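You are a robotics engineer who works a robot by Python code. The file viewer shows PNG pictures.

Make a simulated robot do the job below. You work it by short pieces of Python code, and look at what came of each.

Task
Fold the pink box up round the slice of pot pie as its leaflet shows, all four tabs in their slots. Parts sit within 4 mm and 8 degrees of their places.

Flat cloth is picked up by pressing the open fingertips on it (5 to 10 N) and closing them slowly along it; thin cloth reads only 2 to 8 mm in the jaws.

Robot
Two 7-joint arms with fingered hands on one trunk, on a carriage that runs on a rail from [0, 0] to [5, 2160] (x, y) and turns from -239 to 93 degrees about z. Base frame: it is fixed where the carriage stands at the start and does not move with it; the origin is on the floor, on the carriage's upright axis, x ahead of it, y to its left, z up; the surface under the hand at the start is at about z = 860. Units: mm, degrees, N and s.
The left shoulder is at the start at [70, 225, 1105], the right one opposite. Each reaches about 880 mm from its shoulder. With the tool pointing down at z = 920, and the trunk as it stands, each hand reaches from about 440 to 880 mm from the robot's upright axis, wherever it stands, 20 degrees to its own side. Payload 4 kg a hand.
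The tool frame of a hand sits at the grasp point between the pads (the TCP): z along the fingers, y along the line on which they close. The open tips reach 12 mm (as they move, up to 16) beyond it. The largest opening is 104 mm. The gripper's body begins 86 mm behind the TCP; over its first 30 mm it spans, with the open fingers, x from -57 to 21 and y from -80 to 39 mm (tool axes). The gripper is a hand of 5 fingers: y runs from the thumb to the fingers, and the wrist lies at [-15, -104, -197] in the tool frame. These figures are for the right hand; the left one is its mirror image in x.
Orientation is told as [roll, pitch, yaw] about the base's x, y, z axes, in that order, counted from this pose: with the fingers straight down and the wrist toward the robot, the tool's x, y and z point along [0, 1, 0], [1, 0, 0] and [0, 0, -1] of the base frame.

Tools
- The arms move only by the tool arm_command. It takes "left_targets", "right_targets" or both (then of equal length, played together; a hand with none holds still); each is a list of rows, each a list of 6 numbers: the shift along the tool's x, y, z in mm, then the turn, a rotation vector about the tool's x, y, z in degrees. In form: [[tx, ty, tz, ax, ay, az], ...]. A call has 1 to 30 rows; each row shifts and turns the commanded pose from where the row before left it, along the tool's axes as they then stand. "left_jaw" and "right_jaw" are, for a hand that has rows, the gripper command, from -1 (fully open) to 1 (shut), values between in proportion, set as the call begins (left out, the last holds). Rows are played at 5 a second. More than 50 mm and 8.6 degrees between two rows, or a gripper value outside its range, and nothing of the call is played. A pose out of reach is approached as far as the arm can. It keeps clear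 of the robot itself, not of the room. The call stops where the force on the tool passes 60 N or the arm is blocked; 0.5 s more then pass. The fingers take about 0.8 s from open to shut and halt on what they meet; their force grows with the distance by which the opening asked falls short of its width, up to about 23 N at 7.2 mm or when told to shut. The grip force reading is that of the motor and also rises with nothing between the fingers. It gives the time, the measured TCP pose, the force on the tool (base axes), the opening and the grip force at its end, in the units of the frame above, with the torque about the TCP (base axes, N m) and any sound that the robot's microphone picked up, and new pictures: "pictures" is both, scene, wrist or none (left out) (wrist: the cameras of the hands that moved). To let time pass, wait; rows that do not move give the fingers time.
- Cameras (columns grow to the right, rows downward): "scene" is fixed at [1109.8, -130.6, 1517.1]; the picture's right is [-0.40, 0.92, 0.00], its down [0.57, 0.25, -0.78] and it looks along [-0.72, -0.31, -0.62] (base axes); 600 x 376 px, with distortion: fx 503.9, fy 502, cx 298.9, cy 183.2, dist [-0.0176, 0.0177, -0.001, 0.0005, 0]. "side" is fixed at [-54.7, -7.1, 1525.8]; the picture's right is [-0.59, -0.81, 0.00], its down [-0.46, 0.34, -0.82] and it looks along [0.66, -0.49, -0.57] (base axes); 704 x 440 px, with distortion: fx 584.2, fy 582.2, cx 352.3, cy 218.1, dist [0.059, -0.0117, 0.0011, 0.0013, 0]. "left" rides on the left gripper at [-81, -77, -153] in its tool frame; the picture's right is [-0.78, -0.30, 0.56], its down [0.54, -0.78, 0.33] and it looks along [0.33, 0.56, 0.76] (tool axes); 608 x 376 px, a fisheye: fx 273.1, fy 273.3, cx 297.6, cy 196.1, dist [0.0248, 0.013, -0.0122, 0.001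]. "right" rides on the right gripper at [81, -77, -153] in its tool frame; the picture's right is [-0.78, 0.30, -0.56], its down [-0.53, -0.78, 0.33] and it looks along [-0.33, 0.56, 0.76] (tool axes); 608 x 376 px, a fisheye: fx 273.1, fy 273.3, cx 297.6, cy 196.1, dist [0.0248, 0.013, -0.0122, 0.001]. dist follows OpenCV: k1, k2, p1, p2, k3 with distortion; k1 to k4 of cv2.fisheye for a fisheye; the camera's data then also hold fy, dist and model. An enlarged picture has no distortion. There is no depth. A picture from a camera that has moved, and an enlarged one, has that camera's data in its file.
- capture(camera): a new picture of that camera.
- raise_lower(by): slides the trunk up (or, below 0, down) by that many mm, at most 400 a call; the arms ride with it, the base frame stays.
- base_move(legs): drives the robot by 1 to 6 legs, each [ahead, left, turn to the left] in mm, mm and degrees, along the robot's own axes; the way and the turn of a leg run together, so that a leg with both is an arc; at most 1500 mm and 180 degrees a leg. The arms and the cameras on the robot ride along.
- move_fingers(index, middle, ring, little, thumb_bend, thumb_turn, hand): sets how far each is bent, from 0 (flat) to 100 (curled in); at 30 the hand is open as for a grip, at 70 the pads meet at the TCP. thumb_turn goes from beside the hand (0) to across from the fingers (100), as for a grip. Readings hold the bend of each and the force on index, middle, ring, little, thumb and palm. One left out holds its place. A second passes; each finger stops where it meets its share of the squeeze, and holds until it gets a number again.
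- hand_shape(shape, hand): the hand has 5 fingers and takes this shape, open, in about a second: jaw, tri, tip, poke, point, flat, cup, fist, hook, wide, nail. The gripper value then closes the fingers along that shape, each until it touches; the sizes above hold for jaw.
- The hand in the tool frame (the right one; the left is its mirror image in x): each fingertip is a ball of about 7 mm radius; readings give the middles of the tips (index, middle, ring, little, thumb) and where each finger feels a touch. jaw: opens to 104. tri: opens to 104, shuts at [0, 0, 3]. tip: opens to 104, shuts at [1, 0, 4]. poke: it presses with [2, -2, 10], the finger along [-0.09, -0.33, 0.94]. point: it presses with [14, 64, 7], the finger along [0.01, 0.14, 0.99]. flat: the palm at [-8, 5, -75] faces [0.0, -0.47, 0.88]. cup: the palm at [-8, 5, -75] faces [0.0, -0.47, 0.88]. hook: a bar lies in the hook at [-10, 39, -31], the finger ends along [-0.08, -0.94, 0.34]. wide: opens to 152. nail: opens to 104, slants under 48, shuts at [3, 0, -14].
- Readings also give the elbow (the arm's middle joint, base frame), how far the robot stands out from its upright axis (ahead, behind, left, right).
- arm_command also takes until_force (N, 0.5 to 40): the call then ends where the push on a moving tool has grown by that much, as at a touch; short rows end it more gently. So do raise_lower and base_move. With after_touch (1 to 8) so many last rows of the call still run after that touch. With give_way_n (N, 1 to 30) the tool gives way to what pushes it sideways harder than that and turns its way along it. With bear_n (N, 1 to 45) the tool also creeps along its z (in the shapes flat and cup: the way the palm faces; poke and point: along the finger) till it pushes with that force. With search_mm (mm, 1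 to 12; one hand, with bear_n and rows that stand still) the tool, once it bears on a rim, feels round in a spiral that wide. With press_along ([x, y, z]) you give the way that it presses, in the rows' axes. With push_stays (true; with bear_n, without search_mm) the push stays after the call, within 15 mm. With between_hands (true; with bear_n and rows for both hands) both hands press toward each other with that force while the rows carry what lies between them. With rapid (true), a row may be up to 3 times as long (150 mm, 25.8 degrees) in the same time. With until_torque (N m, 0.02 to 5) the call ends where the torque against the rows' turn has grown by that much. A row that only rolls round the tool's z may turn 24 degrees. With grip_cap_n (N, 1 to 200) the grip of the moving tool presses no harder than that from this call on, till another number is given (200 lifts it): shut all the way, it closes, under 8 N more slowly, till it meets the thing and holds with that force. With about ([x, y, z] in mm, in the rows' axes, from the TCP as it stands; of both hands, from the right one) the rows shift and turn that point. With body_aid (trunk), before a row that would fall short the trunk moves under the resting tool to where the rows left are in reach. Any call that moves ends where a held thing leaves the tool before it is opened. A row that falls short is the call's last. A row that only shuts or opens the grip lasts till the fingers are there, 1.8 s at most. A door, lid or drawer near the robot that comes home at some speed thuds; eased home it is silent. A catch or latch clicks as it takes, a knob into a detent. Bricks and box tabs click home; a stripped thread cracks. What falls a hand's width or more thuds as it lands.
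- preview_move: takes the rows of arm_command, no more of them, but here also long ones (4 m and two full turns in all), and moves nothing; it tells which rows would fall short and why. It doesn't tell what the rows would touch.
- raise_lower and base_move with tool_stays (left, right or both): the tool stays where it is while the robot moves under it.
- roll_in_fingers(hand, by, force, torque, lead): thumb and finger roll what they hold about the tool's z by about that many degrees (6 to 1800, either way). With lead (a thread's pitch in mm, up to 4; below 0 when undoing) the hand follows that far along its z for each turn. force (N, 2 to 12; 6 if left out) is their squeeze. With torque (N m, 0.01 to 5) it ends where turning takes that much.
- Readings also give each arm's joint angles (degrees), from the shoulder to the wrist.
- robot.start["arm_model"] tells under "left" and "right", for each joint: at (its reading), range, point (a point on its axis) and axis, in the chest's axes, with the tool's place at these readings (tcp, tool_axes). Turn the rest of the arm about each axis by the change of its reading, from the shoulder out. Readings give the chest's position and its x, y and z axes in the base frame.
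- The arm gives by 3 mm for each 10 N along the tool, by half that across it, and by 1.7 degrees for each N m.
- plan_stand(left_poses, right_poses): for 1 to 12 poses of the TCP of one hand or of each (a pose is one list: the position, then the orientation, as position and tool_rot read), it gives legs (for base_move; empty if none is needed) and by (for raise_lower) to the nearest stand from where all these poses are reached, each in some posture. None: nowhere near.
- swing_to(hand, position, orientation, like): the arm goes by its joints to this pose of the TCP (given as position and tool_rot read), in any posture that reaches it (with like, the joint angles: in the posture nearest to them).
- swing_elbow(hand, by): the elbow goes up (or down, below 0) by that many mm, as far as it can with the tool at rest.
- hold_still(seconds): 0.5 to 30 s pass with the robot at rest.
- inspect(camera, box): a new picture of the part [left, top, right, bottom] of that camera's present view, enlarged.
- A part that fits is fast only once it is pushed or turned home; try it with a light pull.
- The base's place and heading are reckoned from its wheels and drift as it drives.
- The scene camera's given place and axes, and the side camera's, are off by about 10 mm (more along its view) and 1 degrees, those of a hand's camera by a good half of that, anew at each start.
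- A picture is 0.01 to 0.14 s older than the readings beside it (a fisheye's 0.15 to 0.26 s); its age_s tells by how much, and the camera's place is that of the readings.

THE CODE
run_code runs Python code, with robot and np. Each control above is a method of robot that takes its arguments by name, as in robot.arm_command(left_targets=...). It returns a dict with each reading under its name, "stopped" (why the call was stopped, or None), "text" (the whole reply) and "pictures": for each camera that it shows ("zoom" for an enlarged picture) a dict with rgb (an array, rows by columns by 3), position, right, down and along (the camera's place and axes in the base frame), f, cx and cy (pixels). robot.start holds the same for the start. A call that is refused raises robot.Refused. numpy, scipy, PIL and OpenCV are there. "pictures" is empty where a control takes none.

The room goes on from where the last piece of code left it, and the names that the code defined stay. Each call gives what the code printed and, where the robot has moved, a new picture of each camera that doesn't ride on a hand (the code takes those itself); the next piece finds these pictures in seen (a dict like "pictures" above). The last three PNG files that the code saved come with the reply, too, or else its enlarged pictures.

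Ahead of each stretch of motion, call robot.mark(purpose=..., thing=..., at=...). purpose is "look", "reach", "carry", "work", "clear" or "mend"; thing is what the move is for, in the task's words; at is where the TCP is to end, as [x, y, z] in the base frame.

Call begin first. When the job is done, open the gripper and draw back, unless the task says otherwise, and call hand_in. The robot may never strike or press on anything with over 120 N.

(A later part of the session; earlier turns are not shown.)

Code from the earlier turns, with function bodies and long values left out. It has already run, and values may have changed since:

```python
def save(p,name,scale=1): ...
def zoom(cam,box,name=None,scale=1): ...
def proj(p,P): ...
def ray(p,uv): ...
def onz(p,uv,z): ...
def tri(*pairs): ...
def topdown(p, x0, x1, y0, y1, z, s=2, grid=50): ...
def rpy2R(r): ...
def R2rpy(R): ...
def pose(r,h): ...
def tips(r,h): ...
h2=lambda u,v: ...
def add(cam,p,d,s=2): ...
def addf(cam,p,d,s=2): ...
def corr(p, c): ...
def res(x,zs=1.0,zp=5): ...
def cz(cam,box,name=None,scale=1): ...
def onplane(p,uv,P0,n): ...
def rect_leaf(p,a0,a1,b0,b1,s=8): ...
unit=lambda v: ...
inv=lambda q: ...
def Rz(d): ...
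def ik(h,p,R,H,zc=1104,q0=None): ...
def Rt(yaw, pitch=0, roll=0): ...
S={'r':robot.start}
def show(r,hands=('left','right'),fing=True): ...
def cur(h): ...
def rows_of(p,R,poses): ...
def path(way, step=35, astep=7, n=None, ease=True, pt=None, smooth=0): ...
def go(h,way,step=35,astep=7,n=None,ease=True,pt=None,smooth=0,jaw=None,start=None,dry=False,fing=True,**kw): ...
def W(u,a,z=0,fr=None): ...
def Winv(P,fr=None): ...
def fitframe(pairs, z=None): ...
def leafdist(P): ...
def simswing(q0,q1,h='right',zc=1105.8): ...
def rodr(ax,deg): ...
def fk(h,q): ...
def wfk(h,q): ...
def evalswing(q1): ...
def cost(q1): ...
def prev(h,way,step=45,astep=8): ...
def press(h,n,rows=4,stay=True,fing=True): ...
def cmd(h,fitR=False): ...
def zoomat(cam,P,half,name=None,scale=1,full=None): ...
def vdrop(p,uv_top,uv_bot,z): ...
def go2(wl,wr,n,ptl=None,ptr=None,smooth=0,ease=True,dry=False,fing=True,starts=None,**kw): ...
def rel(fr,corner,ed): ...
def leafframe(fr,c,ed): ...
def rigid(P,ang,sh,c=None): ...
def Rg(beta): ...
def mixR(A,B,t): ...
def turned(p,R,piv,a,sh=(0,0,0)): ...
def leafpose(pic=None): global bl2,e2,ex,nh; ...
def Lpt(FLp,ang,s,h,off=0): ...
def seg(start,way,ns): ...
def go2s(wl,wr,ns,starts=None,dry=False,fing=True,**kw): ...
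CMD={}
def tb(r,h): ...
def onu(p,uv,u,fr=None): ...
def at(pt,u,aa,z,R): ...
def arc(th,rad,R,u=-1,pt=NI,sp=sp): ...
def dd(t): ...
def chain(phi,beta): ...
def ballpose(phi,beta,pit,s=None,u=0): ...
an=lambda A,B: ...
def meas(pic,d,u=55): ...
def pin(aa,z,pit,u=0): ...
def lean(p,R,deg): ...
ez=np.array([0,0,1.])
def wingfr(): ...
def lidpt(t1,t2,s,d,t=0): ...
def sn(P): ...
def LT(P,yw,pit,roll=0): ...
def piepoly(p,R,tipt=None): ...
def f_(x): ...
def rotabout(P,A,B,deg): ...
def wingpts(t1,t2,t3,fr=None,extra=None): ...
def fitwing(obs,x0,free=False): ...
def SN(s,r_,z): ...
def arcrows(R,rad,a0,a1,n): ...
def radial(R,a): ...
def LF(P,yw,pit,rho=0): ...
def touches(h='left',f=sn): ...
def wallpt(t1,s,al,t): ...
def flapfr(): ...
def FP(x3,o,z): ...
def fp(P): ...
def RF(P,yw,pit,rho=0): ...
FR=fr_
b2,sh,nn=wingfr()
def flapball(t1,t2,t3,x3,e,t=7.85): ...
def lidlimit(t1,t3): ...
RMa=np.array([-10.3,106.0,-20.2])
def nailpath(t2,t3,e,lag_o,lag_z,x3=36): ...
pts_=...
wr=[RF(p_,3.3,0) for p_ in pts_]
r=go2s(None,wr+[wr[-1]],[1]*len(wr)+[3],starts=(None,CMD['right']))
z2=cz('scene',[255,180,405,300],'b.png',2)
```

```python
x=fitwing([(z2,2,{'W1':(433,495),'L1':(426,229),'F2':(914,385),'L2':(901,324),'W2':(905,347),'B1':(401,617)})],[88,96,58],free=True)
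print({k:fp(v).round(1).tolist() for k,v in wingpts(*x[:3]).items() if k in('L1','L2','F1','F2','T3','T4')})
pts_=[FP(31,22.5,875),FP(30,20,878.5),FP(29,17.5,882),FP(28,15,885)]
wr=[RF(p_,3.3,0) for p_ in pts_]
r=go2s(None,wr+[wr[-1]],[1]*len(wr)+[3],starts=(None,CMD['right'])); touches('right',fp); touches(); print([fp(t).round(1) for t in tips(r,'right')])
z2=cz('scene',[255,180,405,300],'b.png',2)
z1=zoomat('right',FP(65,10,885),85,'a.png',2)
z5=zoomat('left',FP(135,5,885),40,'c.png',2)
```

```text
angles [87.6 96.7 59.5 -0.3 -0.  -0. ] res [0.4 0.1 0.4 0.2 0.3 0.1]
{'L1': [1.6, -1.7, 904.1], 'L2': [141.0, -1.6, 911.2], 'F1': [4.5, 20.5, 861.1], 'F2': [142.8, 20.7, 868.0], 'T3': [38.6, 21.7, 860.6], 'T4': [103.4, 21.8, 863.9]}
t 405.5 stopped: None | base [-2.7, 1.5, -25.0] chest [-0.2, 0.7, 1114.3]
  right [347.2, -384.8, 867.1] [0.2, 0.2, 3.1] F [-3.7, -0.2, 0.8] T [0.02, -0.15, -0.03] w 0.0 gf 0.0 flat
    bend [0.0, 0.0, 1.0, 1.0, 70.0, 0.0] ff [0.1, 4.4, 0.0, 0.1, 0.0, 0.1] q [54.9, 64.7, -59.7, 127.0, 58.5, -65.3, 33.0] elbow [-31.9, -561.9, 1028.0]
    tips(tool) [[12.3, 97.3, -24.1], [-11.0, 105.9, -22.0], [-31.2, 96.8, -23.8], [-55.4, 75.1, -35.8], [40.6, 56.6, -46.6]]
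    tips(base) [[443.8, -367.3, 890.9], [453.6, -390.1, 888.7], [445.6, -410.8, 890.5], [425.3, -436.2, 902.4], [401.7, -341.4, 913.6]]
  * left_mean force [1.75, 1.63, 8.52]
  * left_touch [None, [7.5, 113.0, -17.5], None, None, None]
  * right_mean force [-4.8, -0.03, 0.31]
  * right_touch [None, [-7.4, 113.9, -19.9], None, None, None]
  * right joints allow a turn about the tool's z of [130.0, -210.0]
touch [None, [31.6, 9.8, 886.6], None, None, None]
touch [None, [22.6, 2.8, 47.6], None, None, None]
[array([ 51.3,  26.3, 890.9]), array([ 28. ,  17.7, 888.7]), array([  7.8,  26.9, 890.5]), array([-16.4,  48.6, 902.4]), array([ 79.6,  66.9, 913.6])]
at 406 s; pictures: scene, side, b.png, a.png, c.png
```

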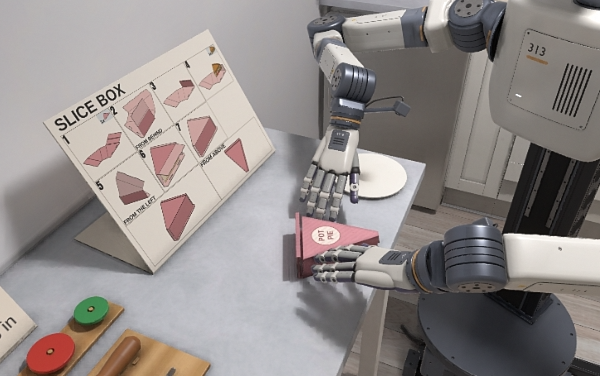

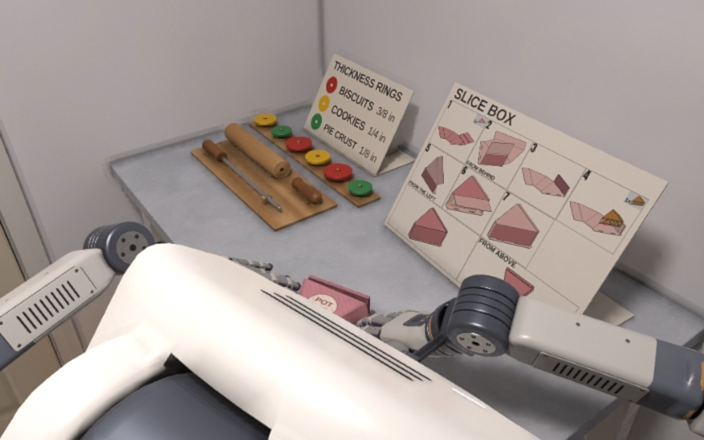

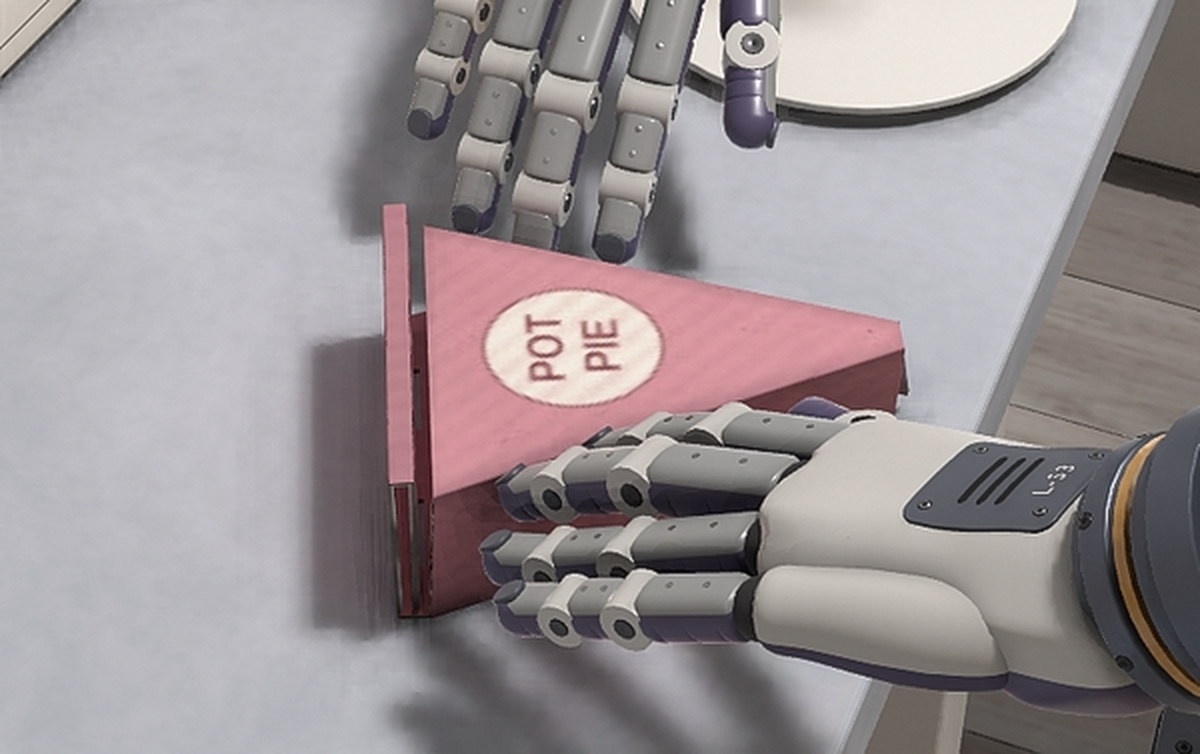

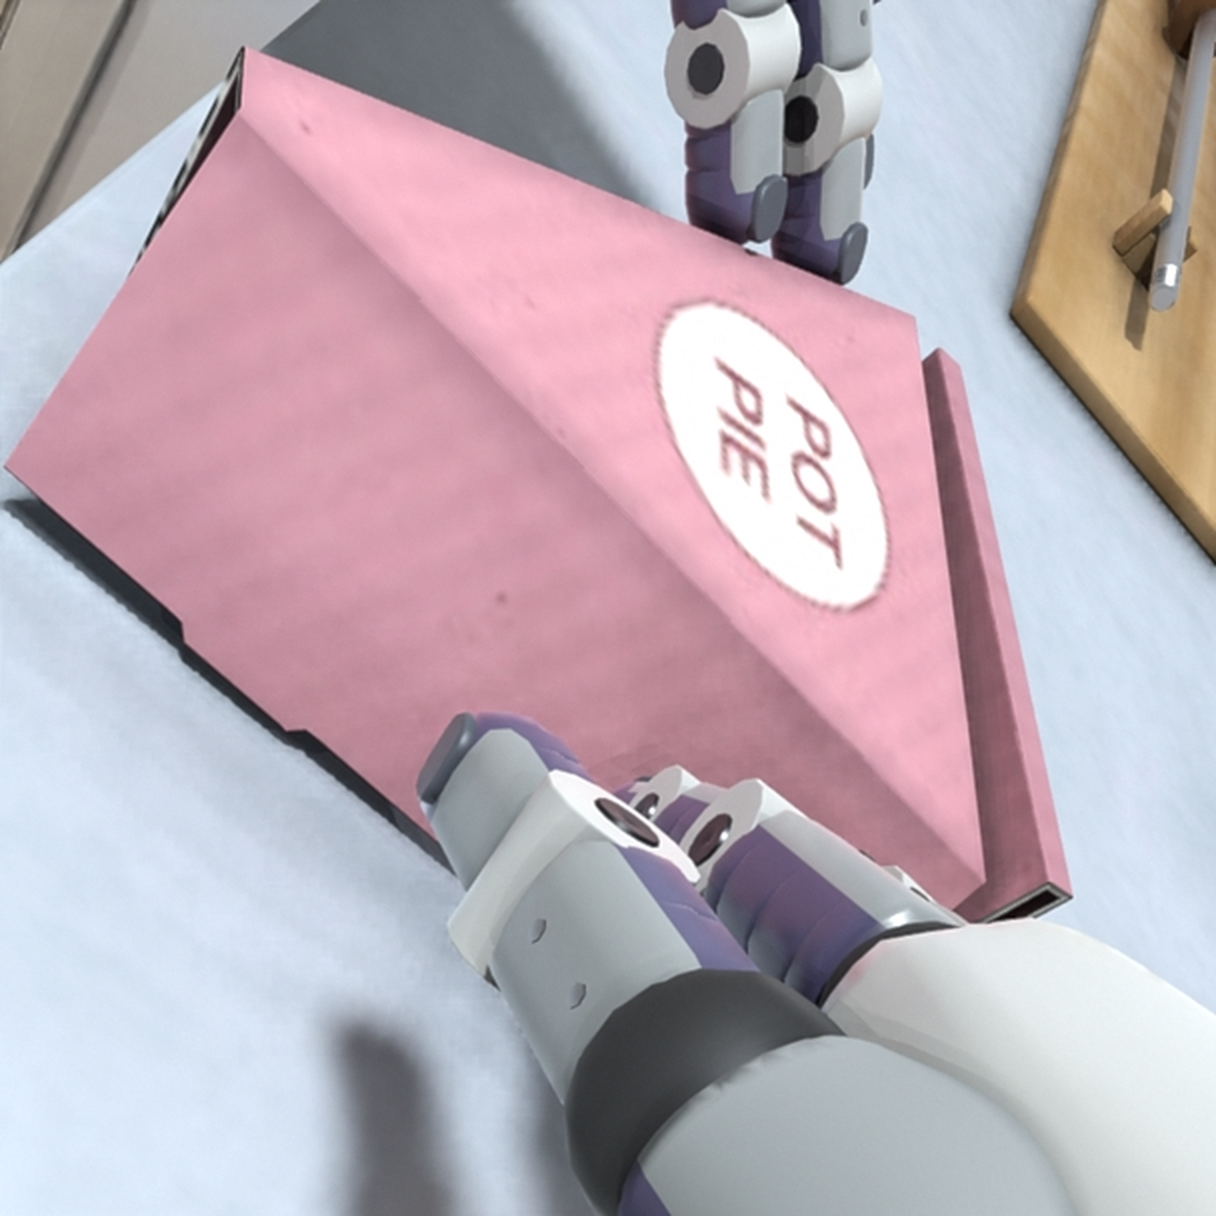

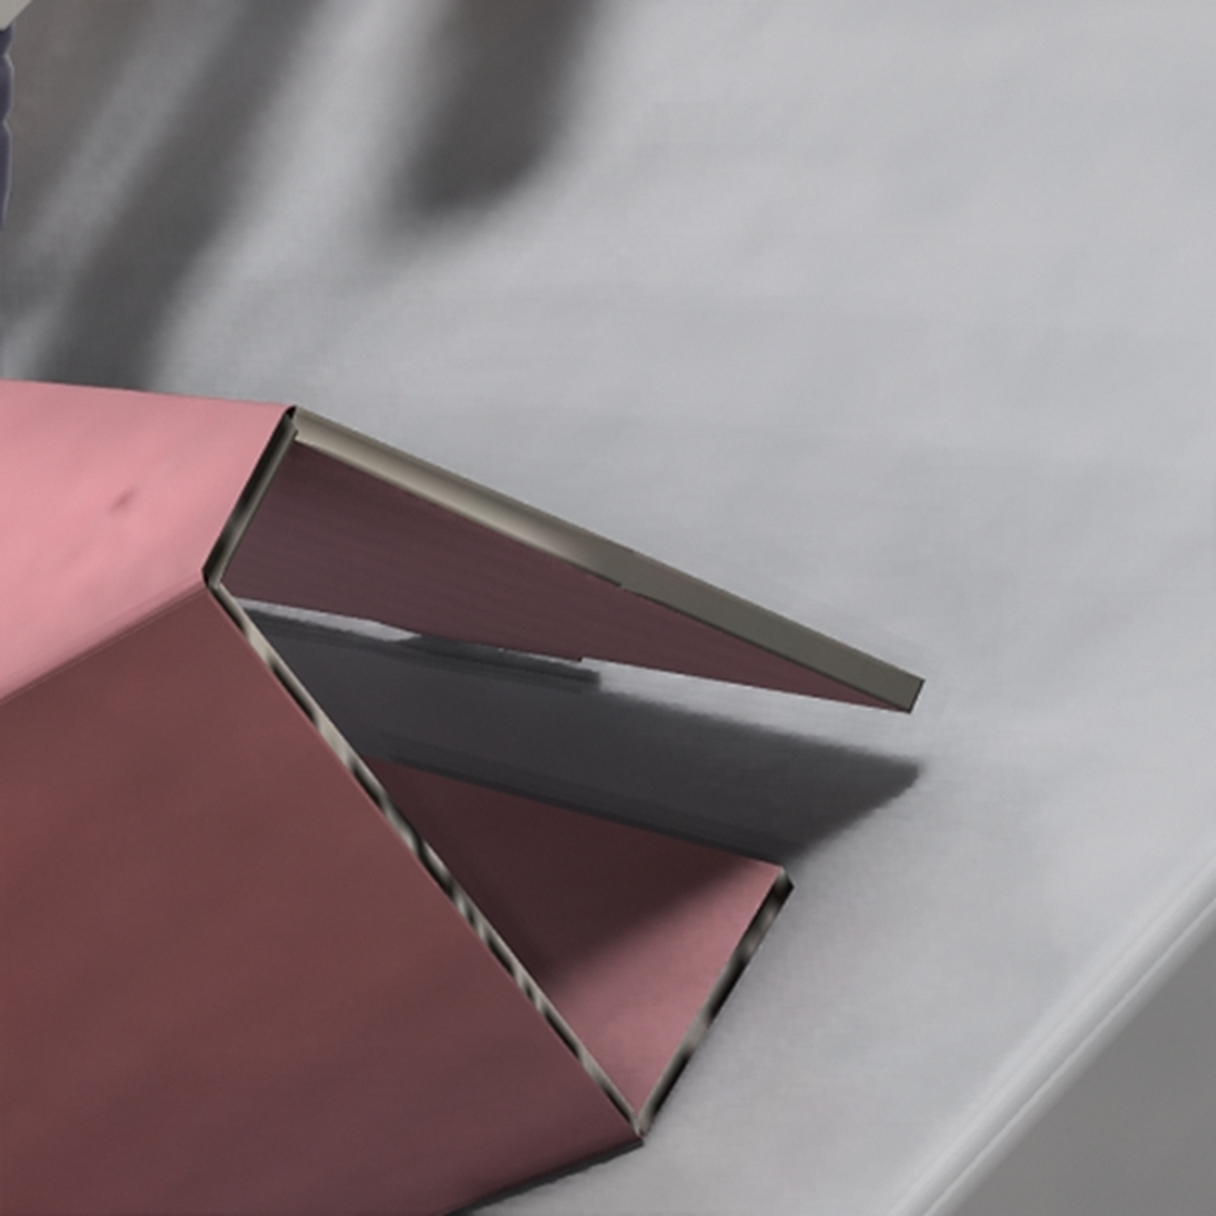

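```python
x=fitwing([(z2,2,{'W1':(434,497),'L1':(424,225),'F2':(908,393),'L2':(899,322),'W2':(904,347),'B1':(401,617)})],[87,96,63],free=True)
sl=CMD['left']
wl=[(sl[0],sl[1]),(sl[0]-1.5*nn,sl[1]),(sl[0]-4.5*nn,sl[1]),(sl[0]-7*nn,sl[1]),(sl[0]-8.5*nn,sl[1])]
wr=[RF(p_,3.3,0) for p_ in [FP(28,21,885),FP(28,28,881),FP(28,34,875),FP(28,37,871),FP(28,36,870)]]
robot.mark(purpose='work',thing='side wall and front wall of the pink box',at=wr[-1][0].round().tolist())
r=go2s(wl,wr,[1]*5,starts=(sl,CMD['right'])); touches('right',fp); touches(); print([fp(t).round(1) for t in tips(r,'right')])
z2=cz('scene',[255,180,405,300],'b.png',2)
z5=zoomat('left',FP(135,5,885),40,'c.png',2)
```

```text
angles [86.8 96.4 64.  -0.1 -0.5  0.4] res [0.4 0.2 0.4 0.4 0.2 0. ]
t 406.9 stopped: None | base [-2.7, 1.5, -25.0] chest [-1.3, 2.6, 1114.0]
  left [582.0, -250.9, 877.1] [4.7, -8.0, -106.5] F [2.4, 3.2, 7.8] T [-0.97, 0.3, 0.2] w 96.2 gf 0.0 flat
    bend [0.0, 0.0, 1.0, 0.0, 32.0, 0.0] ff [0.0, 8.8, 0.0, 0.0, 0.0, 0.0] q [75.4, 26.0, -75.2, 73.4, 101.3, -56.2, -45.0] elbow [487.3, 165.6, 1041.5]
    tips(tool) [[-12.2, 96.6, -25.2], [10.8, 105.9, -18.9], [32.4, 94.5, -20.1], [54.9, 76.7, -36.6], [-41.5, 57.0, -47.1]]
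    tips(base) [[542.1, -335.4, 914.4], [561.8, -351.4, 911.4], [585.7, -346.3, 912.7], [611.6, -332.9, 928.4], [524.3, -286.4, 928.2]]
  right [327.6, -386.3, 853.9] [0.1, -0.1, 3.0] F [-2.8, -0.7, 2.0] T [0.01, -0.34, -0.07] w 0.0 gf 0.1 flat
    bend [0.0, 0.0, 1.0, 1.0, 70.0, 0.0] ff [0.1, 3.6, 0.0, 0.0, 0.0, 0.1] q [51.5, 68.5, -60.0, 129.8, 56.2, -61.6, 33.9] elbow [-56.2, -565.3, 1035.8]
    tips(tool) [[12.3, 97.3, -24.1], [-11.8, 106.2, -19.5], [-31.2, 96.8, -23.8], [-55.4, 75.1, -35.8], [40.6, 56.6, -46.6]]
    tips(base) [[424.1, -369.0, 878.2], [434.2, -392.6, 873.6], [425.9, -412.4, 877.8], [405.4, -437.8, 889.7], [381.9, -342.9, 900.7]]
  * left_touch [None, [7.0, 114.0, -18.2], None, None, None]
  * right_touch [None, [-7.2, 114.0, -19.1], None, None, None]
  * left joints allow a turn about the tool's z of [60.0, -210.0]
  * right joints allow a turn about the tool's z of [120.0, -210.0]
touch [None, [31.3, 29.4, 873.2], None, None, None]
touch [None, [22.0, -3.9, 49.4], None, None, None]
[array([ 50.8,  46.1, 878.2]), array([ 26.7,  37.2, 873.6]), array([  7.3,  46.7, 877.8]), array([-16.8,  68.5, 889.7]), array([ 79.2,  86.7, 900.7])]
at 407 s; pictures: scene, side, b.png, c.png
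```

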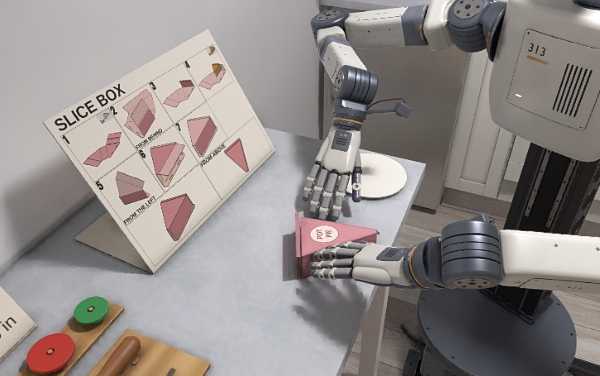

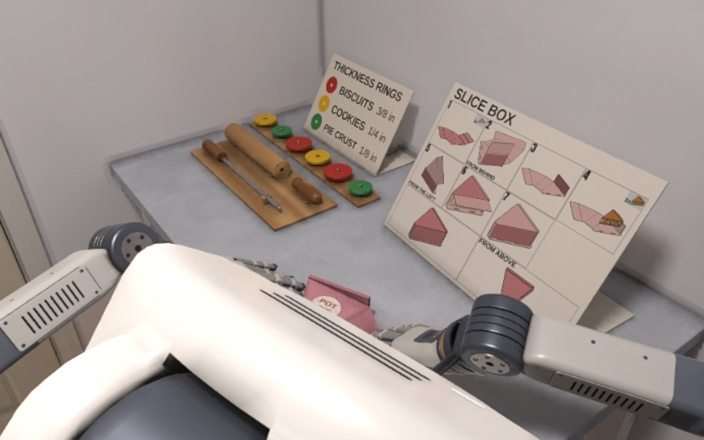

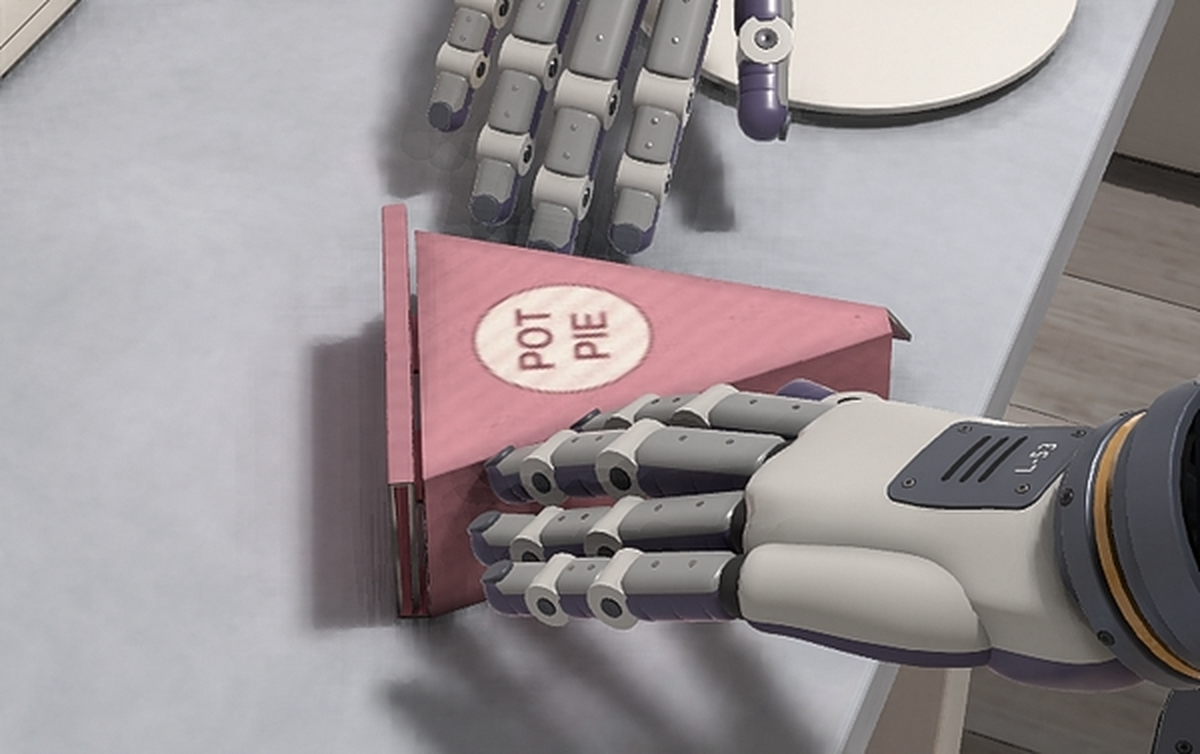

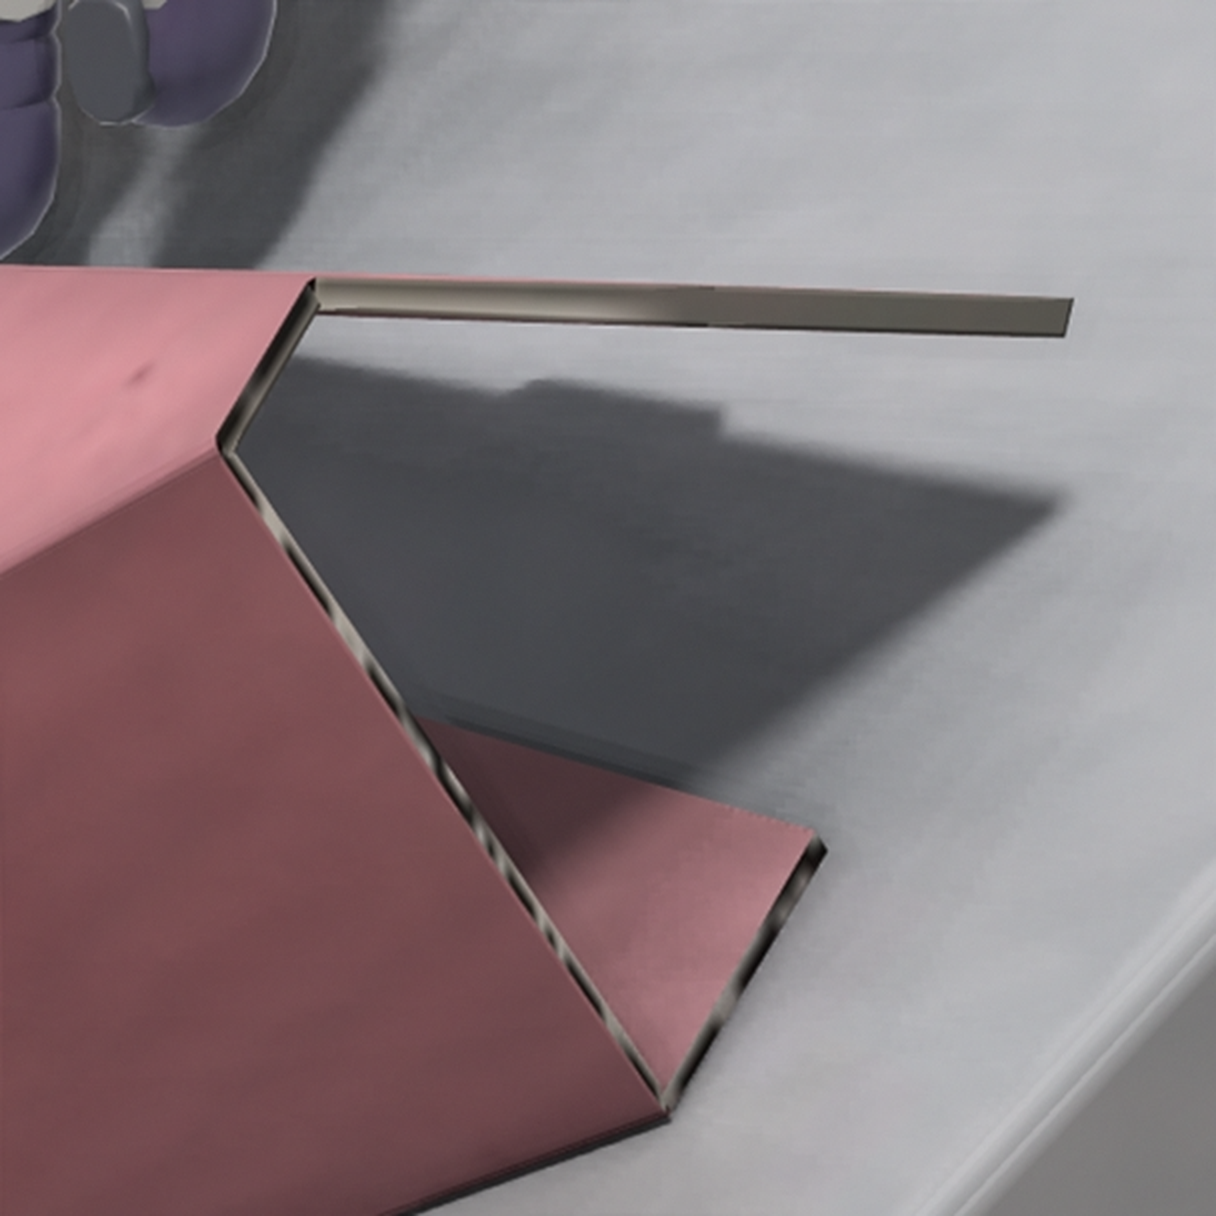

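```python
p1=cz('scene',[255,180,405,300],'b.png',2)
p2=zoomat('left',FP(110,15,885),60,'l.png',2)
p3=zoomat('right',FP(65,10,885),85,'r.png',2)
```

```text
at 407 s; pictures: b.png, l.png, r.png
```

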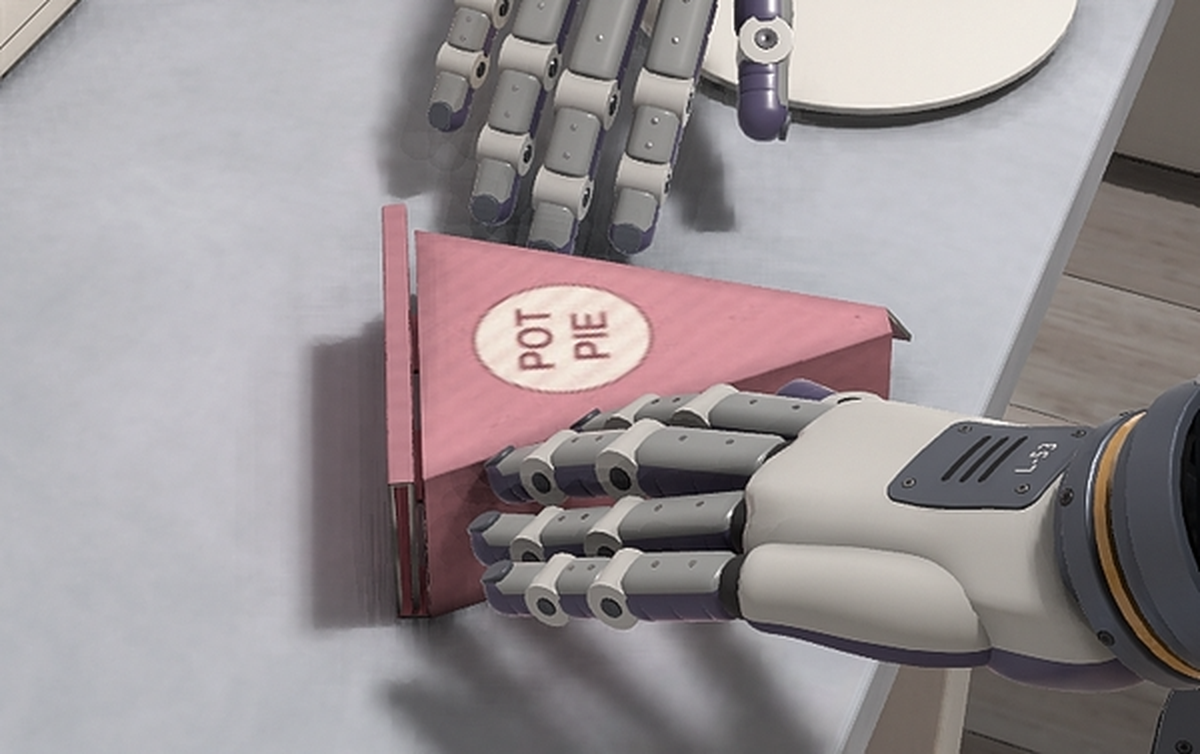

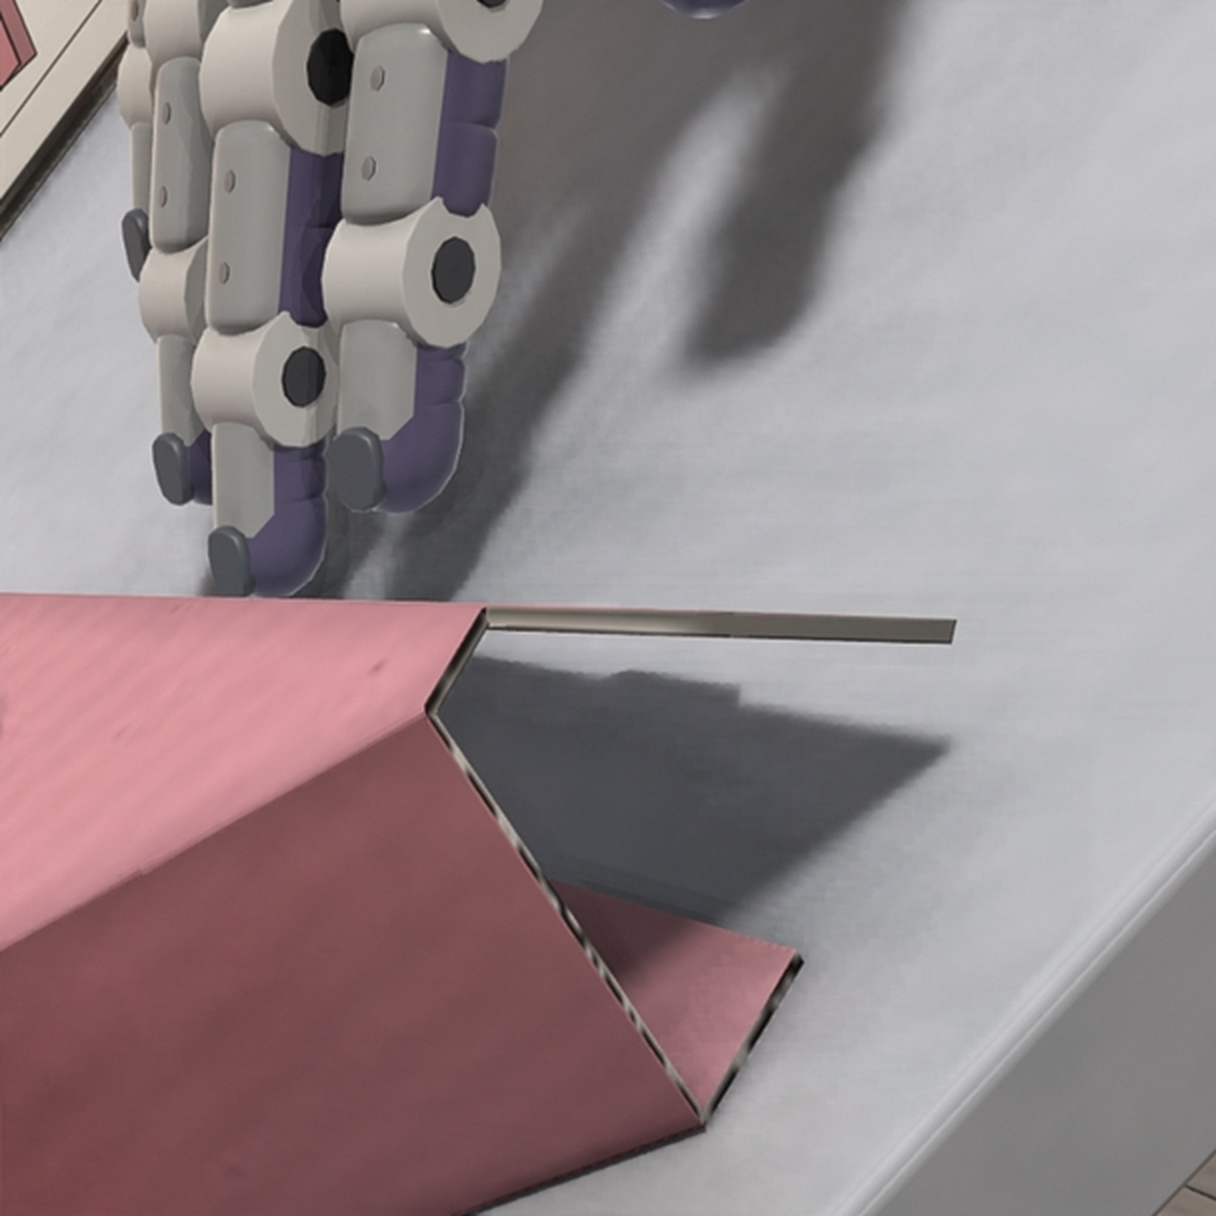

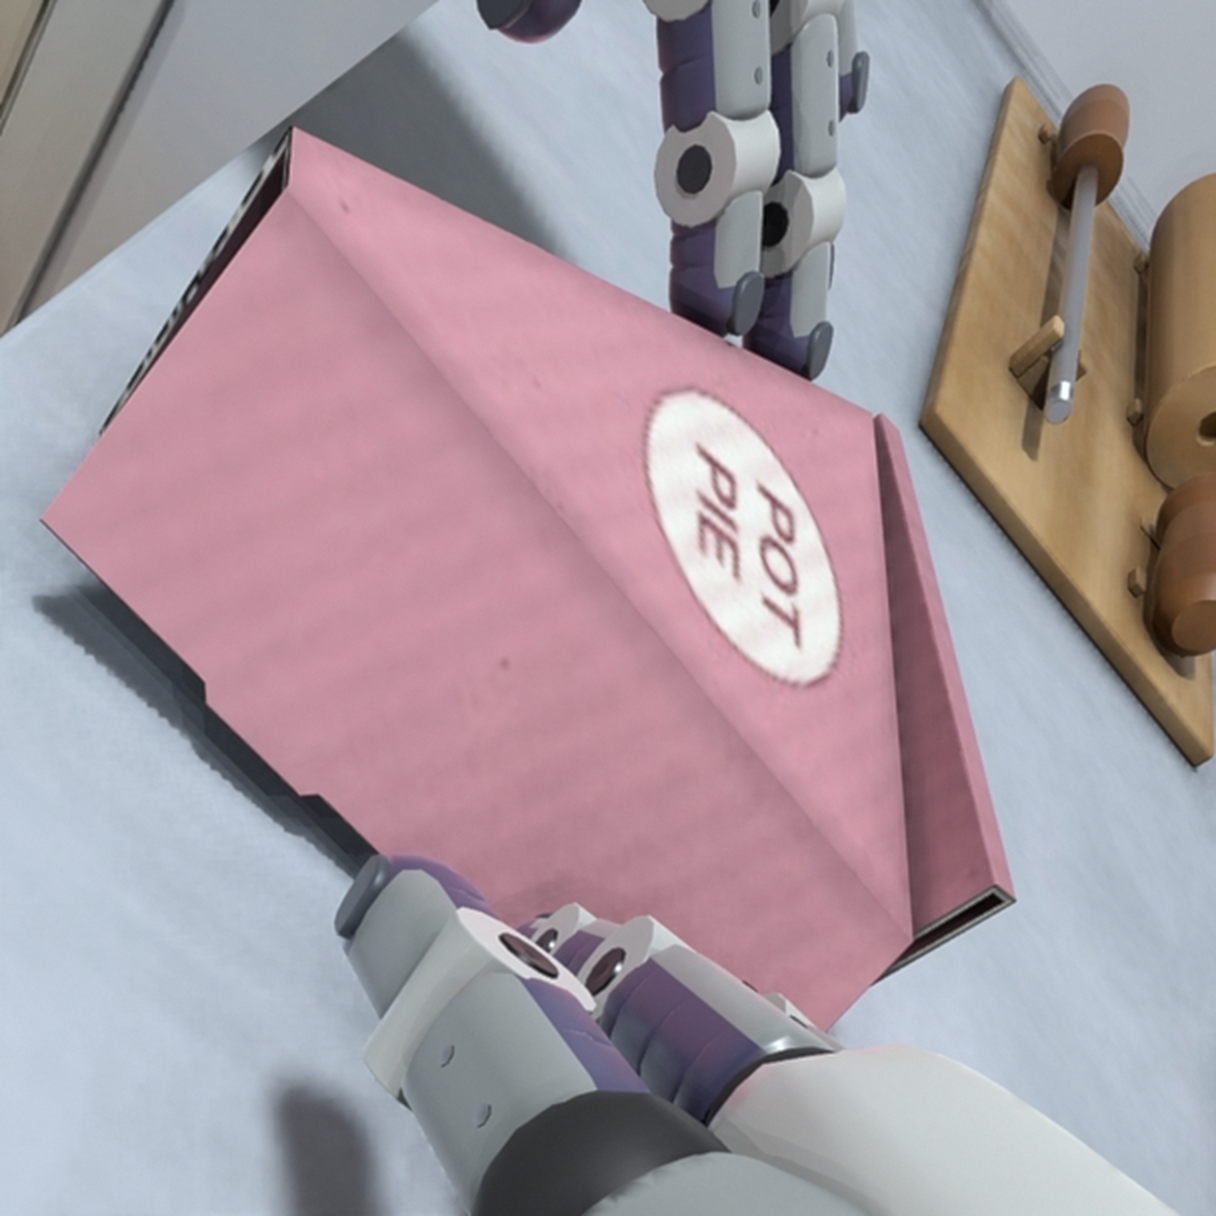

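```python
x=fitwing([(p1,2,{'W1':(424,479),'L1':(416,231),'L2':(886,308),'W2':(891,335),'F2':(910,338),'B1':(401,617)})],[95,92,45],free=True)
x=fitwing([(p2,2,{'L2':(485,616),'F2':(955,630),'W2':(432,712),'B6':(705,1122),'B5':(801,958)})],[95,92,45],free=True)
x=fitwing([(p3,2,{'W2':(291,130),'L2':(289,186),'F2':(44,521),'L1':(910,936),'W1':(876,417),'T4':(255,742)})],[95,92,45],free=True)
x=fitwing([(p1,2,{'W1':(424,479),'L1':(416,231),'L2':(886,308),'W2':(891,335),'F2':(910,338),'B1':(401,617)}),(p2,2,{'L2':(485,616),'F2':(955,630),'W2':(432,712),'B6':(705,1122),'B5':(801,958)}),(p3,2,{'W2':(291,130),'L2':(289,186),'F2':(44,521),'L1':(910,936),'W1':(876,417),'T4':(255,742)})],[95,92,45],free=True)
P=wingpts(*x[:3]); print({k:fp(P[k]).round(1).tolist() for k in ('L1','L2','F1','F2','T3','T4','S3','S4','B5','B4')})
print(FR)
print(S['r']['text'])
```

```text
angles [94.5 92.5 45.6  0.2 -0.5  0.4] res [0.1 0.2 0.7 0.8 0.  0.2]
angles [94.6 91.9 45.1 -3.9 -4.2 -0.3] res [0.3 0.1 0.  0.2 0.1]
angles [109.1  78.2  50.5   9.1   6.    0.4] res [0.5 0.3 0.6 0.5 0.9 0.6]
angles [95.1 93.1 45.  -0.9 -1.6  0.8] res [1.5 1.4 1.5 2.9 1.9 1.  1.1 1.6 0.7 1.1 0.9 1.9 1.7 1.6 0.7 1.9 0.3]
{'L1': [-2.3, 2.5, 897.0], 'L2': [136.6, 3.2, 910.4], 'F1': [1.9, 33.0, 859.5], 'F2': [139.7, 33.7, 872.7], 'T3': [35.9, 34.8, 860.8], 'T4': [100.5, 35.0, 867.1], 'S3': [35.2, -0.3, 862.1], 'S4': [100.0, -0.0, 862.1], 'B5': [139.1, 8.3, 862.1], 'B4': [-0.3, 8.0, 862.1]}
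{'O': array([ 527.16, -401.56]), 'ang': np.float64(24.673757887416272)}
time_s: 406.9
left_position: [582.0, -250.9, 877.1]
left_tool_rot: [4.7, -8.0, -106.5]
left_contact_force: [2.4, 3.2, 7.8]
left_ft_torque: [-0.97, 0.3, 0.2]
left_grip_width: 96.2
left_grip_force: 0.0
left_shape: flat
left_bend: [0.0, 0.0, 1.0, 0.0, 32.0, 0.0]
left_finger forces: [0.0, 8.8, 0.0, 0.0, 0.0, 0.0]
left_fingertips: [[-12.2, 96.6, -25.2], [10.8, 105.9, -18.9], [32.4, 94.5, -20.1], [54.9, 76.7, -36.6], [-41.5, 57.0, -47.1]]
left_touch: [-, [7.0, 114.0, -18.2], -, -, -]
left_joint angles: [75.4, 26.0, -75.2, 73.4, 101.3, -56.2, -45.0]
left_elbow: [487.3, 165.6, 1041.5]
right_position: [327.6, -386.3, 853.9]
right_tool_rot: [0.1, -0.1, 3.0]
right_contact_force: [-2.8, -0.7, 2.0]
right_ft_torque: [0.01, -0.34, -0.07]
right_grip_width: 0.0
right_grip_force: 0.1
right_shape: flat
right_bend: [0.0, 0.0, 1.0, 1.0, 70.0, 0.0]
right_finger forces: [0.1, 3.6, 0.0, 0.0, 0.0, 0.1]
right_fingertips: [[12.3, 97.3, -24.1], [-11.8, 106.2, -19.5], [-31.2, 96.8, -23.8], [-55.4, 75.1, -35.8], [40.6, 56.6, -46.6]]
right_touch: [-, [-7.2, 114.0, -19.1], -, -, -]
right_joint angles: [51.5, 68.5, -60.0, 129.8, 56.2, -61.6, 33.9]
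right_elbow: [-56.2, -565.3, 1035.8]
left joints allow a turn about the tool's z of: [60.0, -210.0]
right joints allow a turn about the tool's z of: [120.0, -210.0]
trunk travel left (down, up): [-609.0, 331.0]
robot x, y, heading: [-2.7, 1.5, -25.0]
stands out: [702.0, 1107.0, 2216.0, 608.0]
chest position: [-1.3, 2.6, 1114.0]
chest axes: [[0.908, -0.4189, 0.0016], [0.4189, 0.908, -0.0005], [-0.0012, 0.0012, 1.0]]
at 407 s; pictures: none, as the robot has not moved
```

```python
def lidlim2(t1,t3):
    from scipy.optimize import brentq
    f=lambda t2: min(wingpts(t1,t2,t3)[k][2] for k in ('F1','F2','T3','T4'))-860.3
    return brentq(f,60,110)
def statics(t1,t3,x3,e,mut,muf,M3=95,M2=45):
    t2=lidlim2(t1,t3); ex={'c':(x3,e,0.85),'n':(x3,e,1.85),'u':(x3,e-1,0.85)}
    P=wingpts(t1,t2,t3,extra=ex); k=min(('F1','F2','T3','T4'),key=lambda k:P[k][2])
    h=1e-3; d=np.degrees(h)
    P1=wingpts(t1+d,t2,t3,extra=ex);P2=wingpts(t1,t2+d,t3,extra=ex); P3=wingpts(t1,t2,t3+d,extra=ex)
    J=lambda q:np.array([(P2[q]-P[q])/h,(P3[q]-P[q])/h])
    Jk=J(k); Jc=J('c'); r=-Jk[1,2]/Jk[0,2]; v=Jk[1]+r*Jk[0]
    fN=ez-mut*unit(v); fF=-(P['n']-P['c'])+muf*(P['u']-P['c'])
    A=np.array([Jc@fF,Jk@fN]).T; b=np.array([-M2,M3])
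    F,N=np.linalg.solve(A,b)
    m1=(F*fF)@(P1['c']-P['c'])/h+(N*fN)@(P1[k]-P[k])/h
    return F,N,m1,fp(P['c']),t2,k
for mut in (0.3,0.5,0.8):
  for (x3,e) in ((31,36),(31,41),(70,44),(100,46),(125,46)):
    print(mut,x3,e,[ (t3,)+tuple(round(float(statics(94.5,t3,x3,e,mut,m)[0]),1) for m in (-0.3,0,0.4)) for t3 in (45,55,65,75)], statics(94.5,45,x3,e,mut,0)[3].round(1))
```

```text
0.3 31 36 [(45, 27.5, 11.7, 6.7), (55, 11.9, 7.3, 4.8), (65, 12.4, 6.8, 4.3), (75, 6.5, 4.7, 3.4)] [ 31.3  25.7 873.3]
0.3 31 41 [(45, 14.0, 8.3, 5.4), (55, 8.3, 5.8, 4.1), (65, 8.6, 5.5, 3.7), (75, 5.2, 4.0, 3.0)] [ 31.7  28.9 869.4]
0.3 70 44 [(45, 6.1, 5.1, 4.2), (55, 5.0, 4.2, 3.5), (65, 5.2, 4.3, 3.4), (75, 4.0, 3.4, 2.9)] [ 70.7  31.  870.7]
0.3 100 46 [(45, 4.3, 4.0, 3.6), (55, 3.9, 3.6, 3.2), (65, 4.0, 3.6, 3.2), (75, 3.4, 3.1, 2.8)] [100.7  32.4 871.9]
0.3 125 46 [(45, 3.6, 3.5, 3.3), (55, 3.4, 3.3, 3.1), (65, 3.5, 3.4, 3.2), (75, 3.1, 3.0, 2.9)] [125.6  32.5 874.2]
0.5 31 36 [(45, -6012.3, 18.5, 7.9), (55, 23.6, 9.8, 5.5), (65, 33.9, 9.4, 4.8), (75, 9.9, 5.7, 3.7)] [ 31.3  25.7 873.3]
0.5 31 41 [(45, 30.1, 11.4, 6.3), (55, 13.1, 7.3, 4.6), (65, 16.4, 7.3, 4.2), (75, 7.4, 4.8, 3.3)] [ 31.7  28.9 869.4]
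0.5 70 44 [(45, 7.6, 6.0, 4.6), (55, 6.1, 4.9, 3.9), (65, 6.9, 5.1, 3.8), (75, 5.0, 4.0, 3.2)] [ 70.7  31.  870.7]
0.5 100 46 [(45, 4.9, 4.4, 3.9), (55, 4.4, 4.0, 3.5), (65, 4.9, 4.2, 3.6), (75, 4.0, 3.6, 3.1)] [100.7  32.4 871.9]
0.5 125 46 [(45, 3.9, 3.8, 3.6), (55, 3.7, 3.5, 3.3), (65, 4.0, 3.8, 3.5), (75, 3.6, 3.4, 3.2)] [125.6  32.5 874.2]
0.8 31 36 [(45, -21.0, 72.8, 10.5), (55, -89.7, 17.0, 6.6), (65, -29.8, 17.4, 5.6), (75, 27.5, 7.8, 4.0)] [ 31.3  25.7 873.3]
0.8 31 41 [(45, -60.4, 22.3, 7.9), (55, 49.4, 11.1, 5.4), (65, -177.7, 11.7, 4.8), (75, 15.2, 6.4, 3.6)] [ 31.7  28.9 869.4]
0.8 70 44 [(45, 11.2, 7.7, 5.4), (55, 8.7, 6.1, 4.4), (65, 11.5, 6.8, 4.4), (75, 7.2, 5.0, 3.5)] [ 70.7  31.  870.7]
0.8 100 46 [(45, 5.9, 5.1, 4.4), (55, 5.4, 4.6, 3.9), (65, 6.4, 5.1, 4.1), (75, 5.1, 4.3, 3.5)] [100.7  32.4 871.9]
0.8 125 46 [(45, 4.4, 4.2, 3.9), (55, 4.2, 4.0, 3.7), (65, 4.9, 4.5, 4.0), (75, 4.3, 4.0, 3.6)] [125.6  32.5 874.2]
at 407 s; pictures: none, as the robot has not moved
```

```python
wr=[RF(FP(48,37,869),3.3,0),RF(FP(72,35.5,868.5),3.3,0),RF(FP(73,28,868.7),3.3,0),RF(FP(68,21,869),3.3,0)]
r=go2s(None,wr,[3,4,3,3],starts=(None,CMD['right']),dry=True)
if 'short' not in r['text'] or 'no row' in r['text'].lower():
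    pass
```

```text
every row is in reach
right fingertips at the last pose, as now bent (base frame): [[438.0, -329.0, 875.0], [448.0, -351.0, 869.0], [440.0, -373.0, 874.0], [420.0, -397.0, 886.0], [396.0, -303.0, 897.0]]
at 407 s; pictures: scene, side
```

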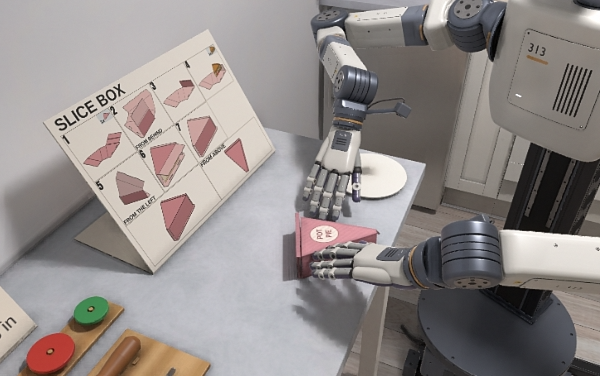

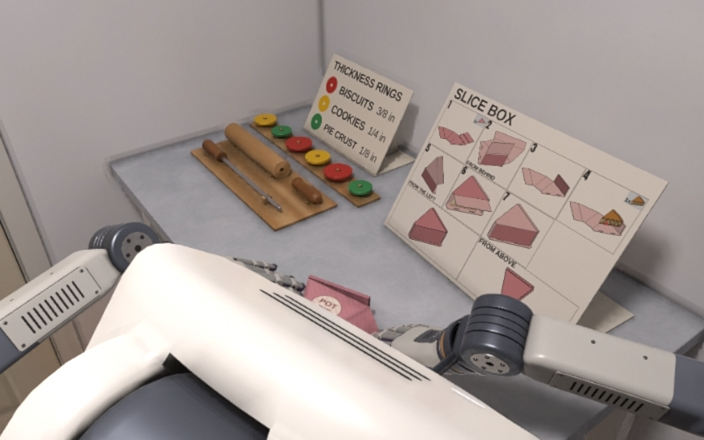

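```python
robot.mark(purpose='work',thing='front flap of the pink box',at=wr[-1][0].round(0).tolist())
r=go2s(None,wr,[5,5,4,4],starts=(None,CMD['right']),until_force=6)
touches('right',fp); touches('left',sn); print('mid',fp(tips(r,'right')[1]).round(1), 'Lff',r['left_finger forces'],r['left_contact_force'])
p1=cz('scene',[255,180,405,300],'b.png',2)
p2=zoomat('left',FP(130,10,885),45,'l.png',2)
p3=zoomat('right',FP(65,10,885),85,'r.png',2)
```

```text
t 411.1 stopped: None | base [-2.7, 1.5, -25.0] chest [-0.9, 2.3, 1113.9]
  right [339.2, -345.5, 850.8] [0.0, 0.2, 3.5] F [-2.2, 0.9, 0.8] T [-0.01, 0.04, -0.01] w 0.0 gf 0.0 flat
    bend [0.0, 0.0, 1.0, 1.0, 70.0, 0.0] ff [0.0, 2.2, 0.0, 0.0, 0.0, 0.0] q [52.0, 61.2, -61.0, 131.6, 51.0, -68.0, 39.6] elbow [-17.5, -557.7, 1012.1]
    tips(tool) [[12.3, 97.3, -24.1], [-9.3, 107.1, -19.5], [-31.2, 96.8, -23.8], [-55.4, 75.1, -35.8], [40.6, 56.6, -46.6]]
    tips(base) [[435.7, -327.3, 874.6], [446.7, -348.2, 869.9], [437.8, -370.7, 874.3], [417.7, -396.2, 886.3], [393.4, -301.5, 897.2]]
  * left_touch [[-15.9, 102.8, -22.1], [7.1, 113.9, -19.0], None, None, None]
  * right_touch [None, [-10.8, 115.3, -20.8], None, None, None]
  * right joints allow a turn about the tool's z of [120.0, -210.0]
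touch [None, [68.8, 14.1, 871.2], None, None, None]
touch [[47.7, -4.8, 49.2], [22.0, -4.0, 49.5], None, None, None]
mid [ 70.2  22.3 869.9] Lff [0.5, 9.5, 0.0, 0.1, 0.1, 0.0] [2.5, 1.9, 8.3]
at 411 s; pictures: scene, side, b.png, l.png, r.png
```

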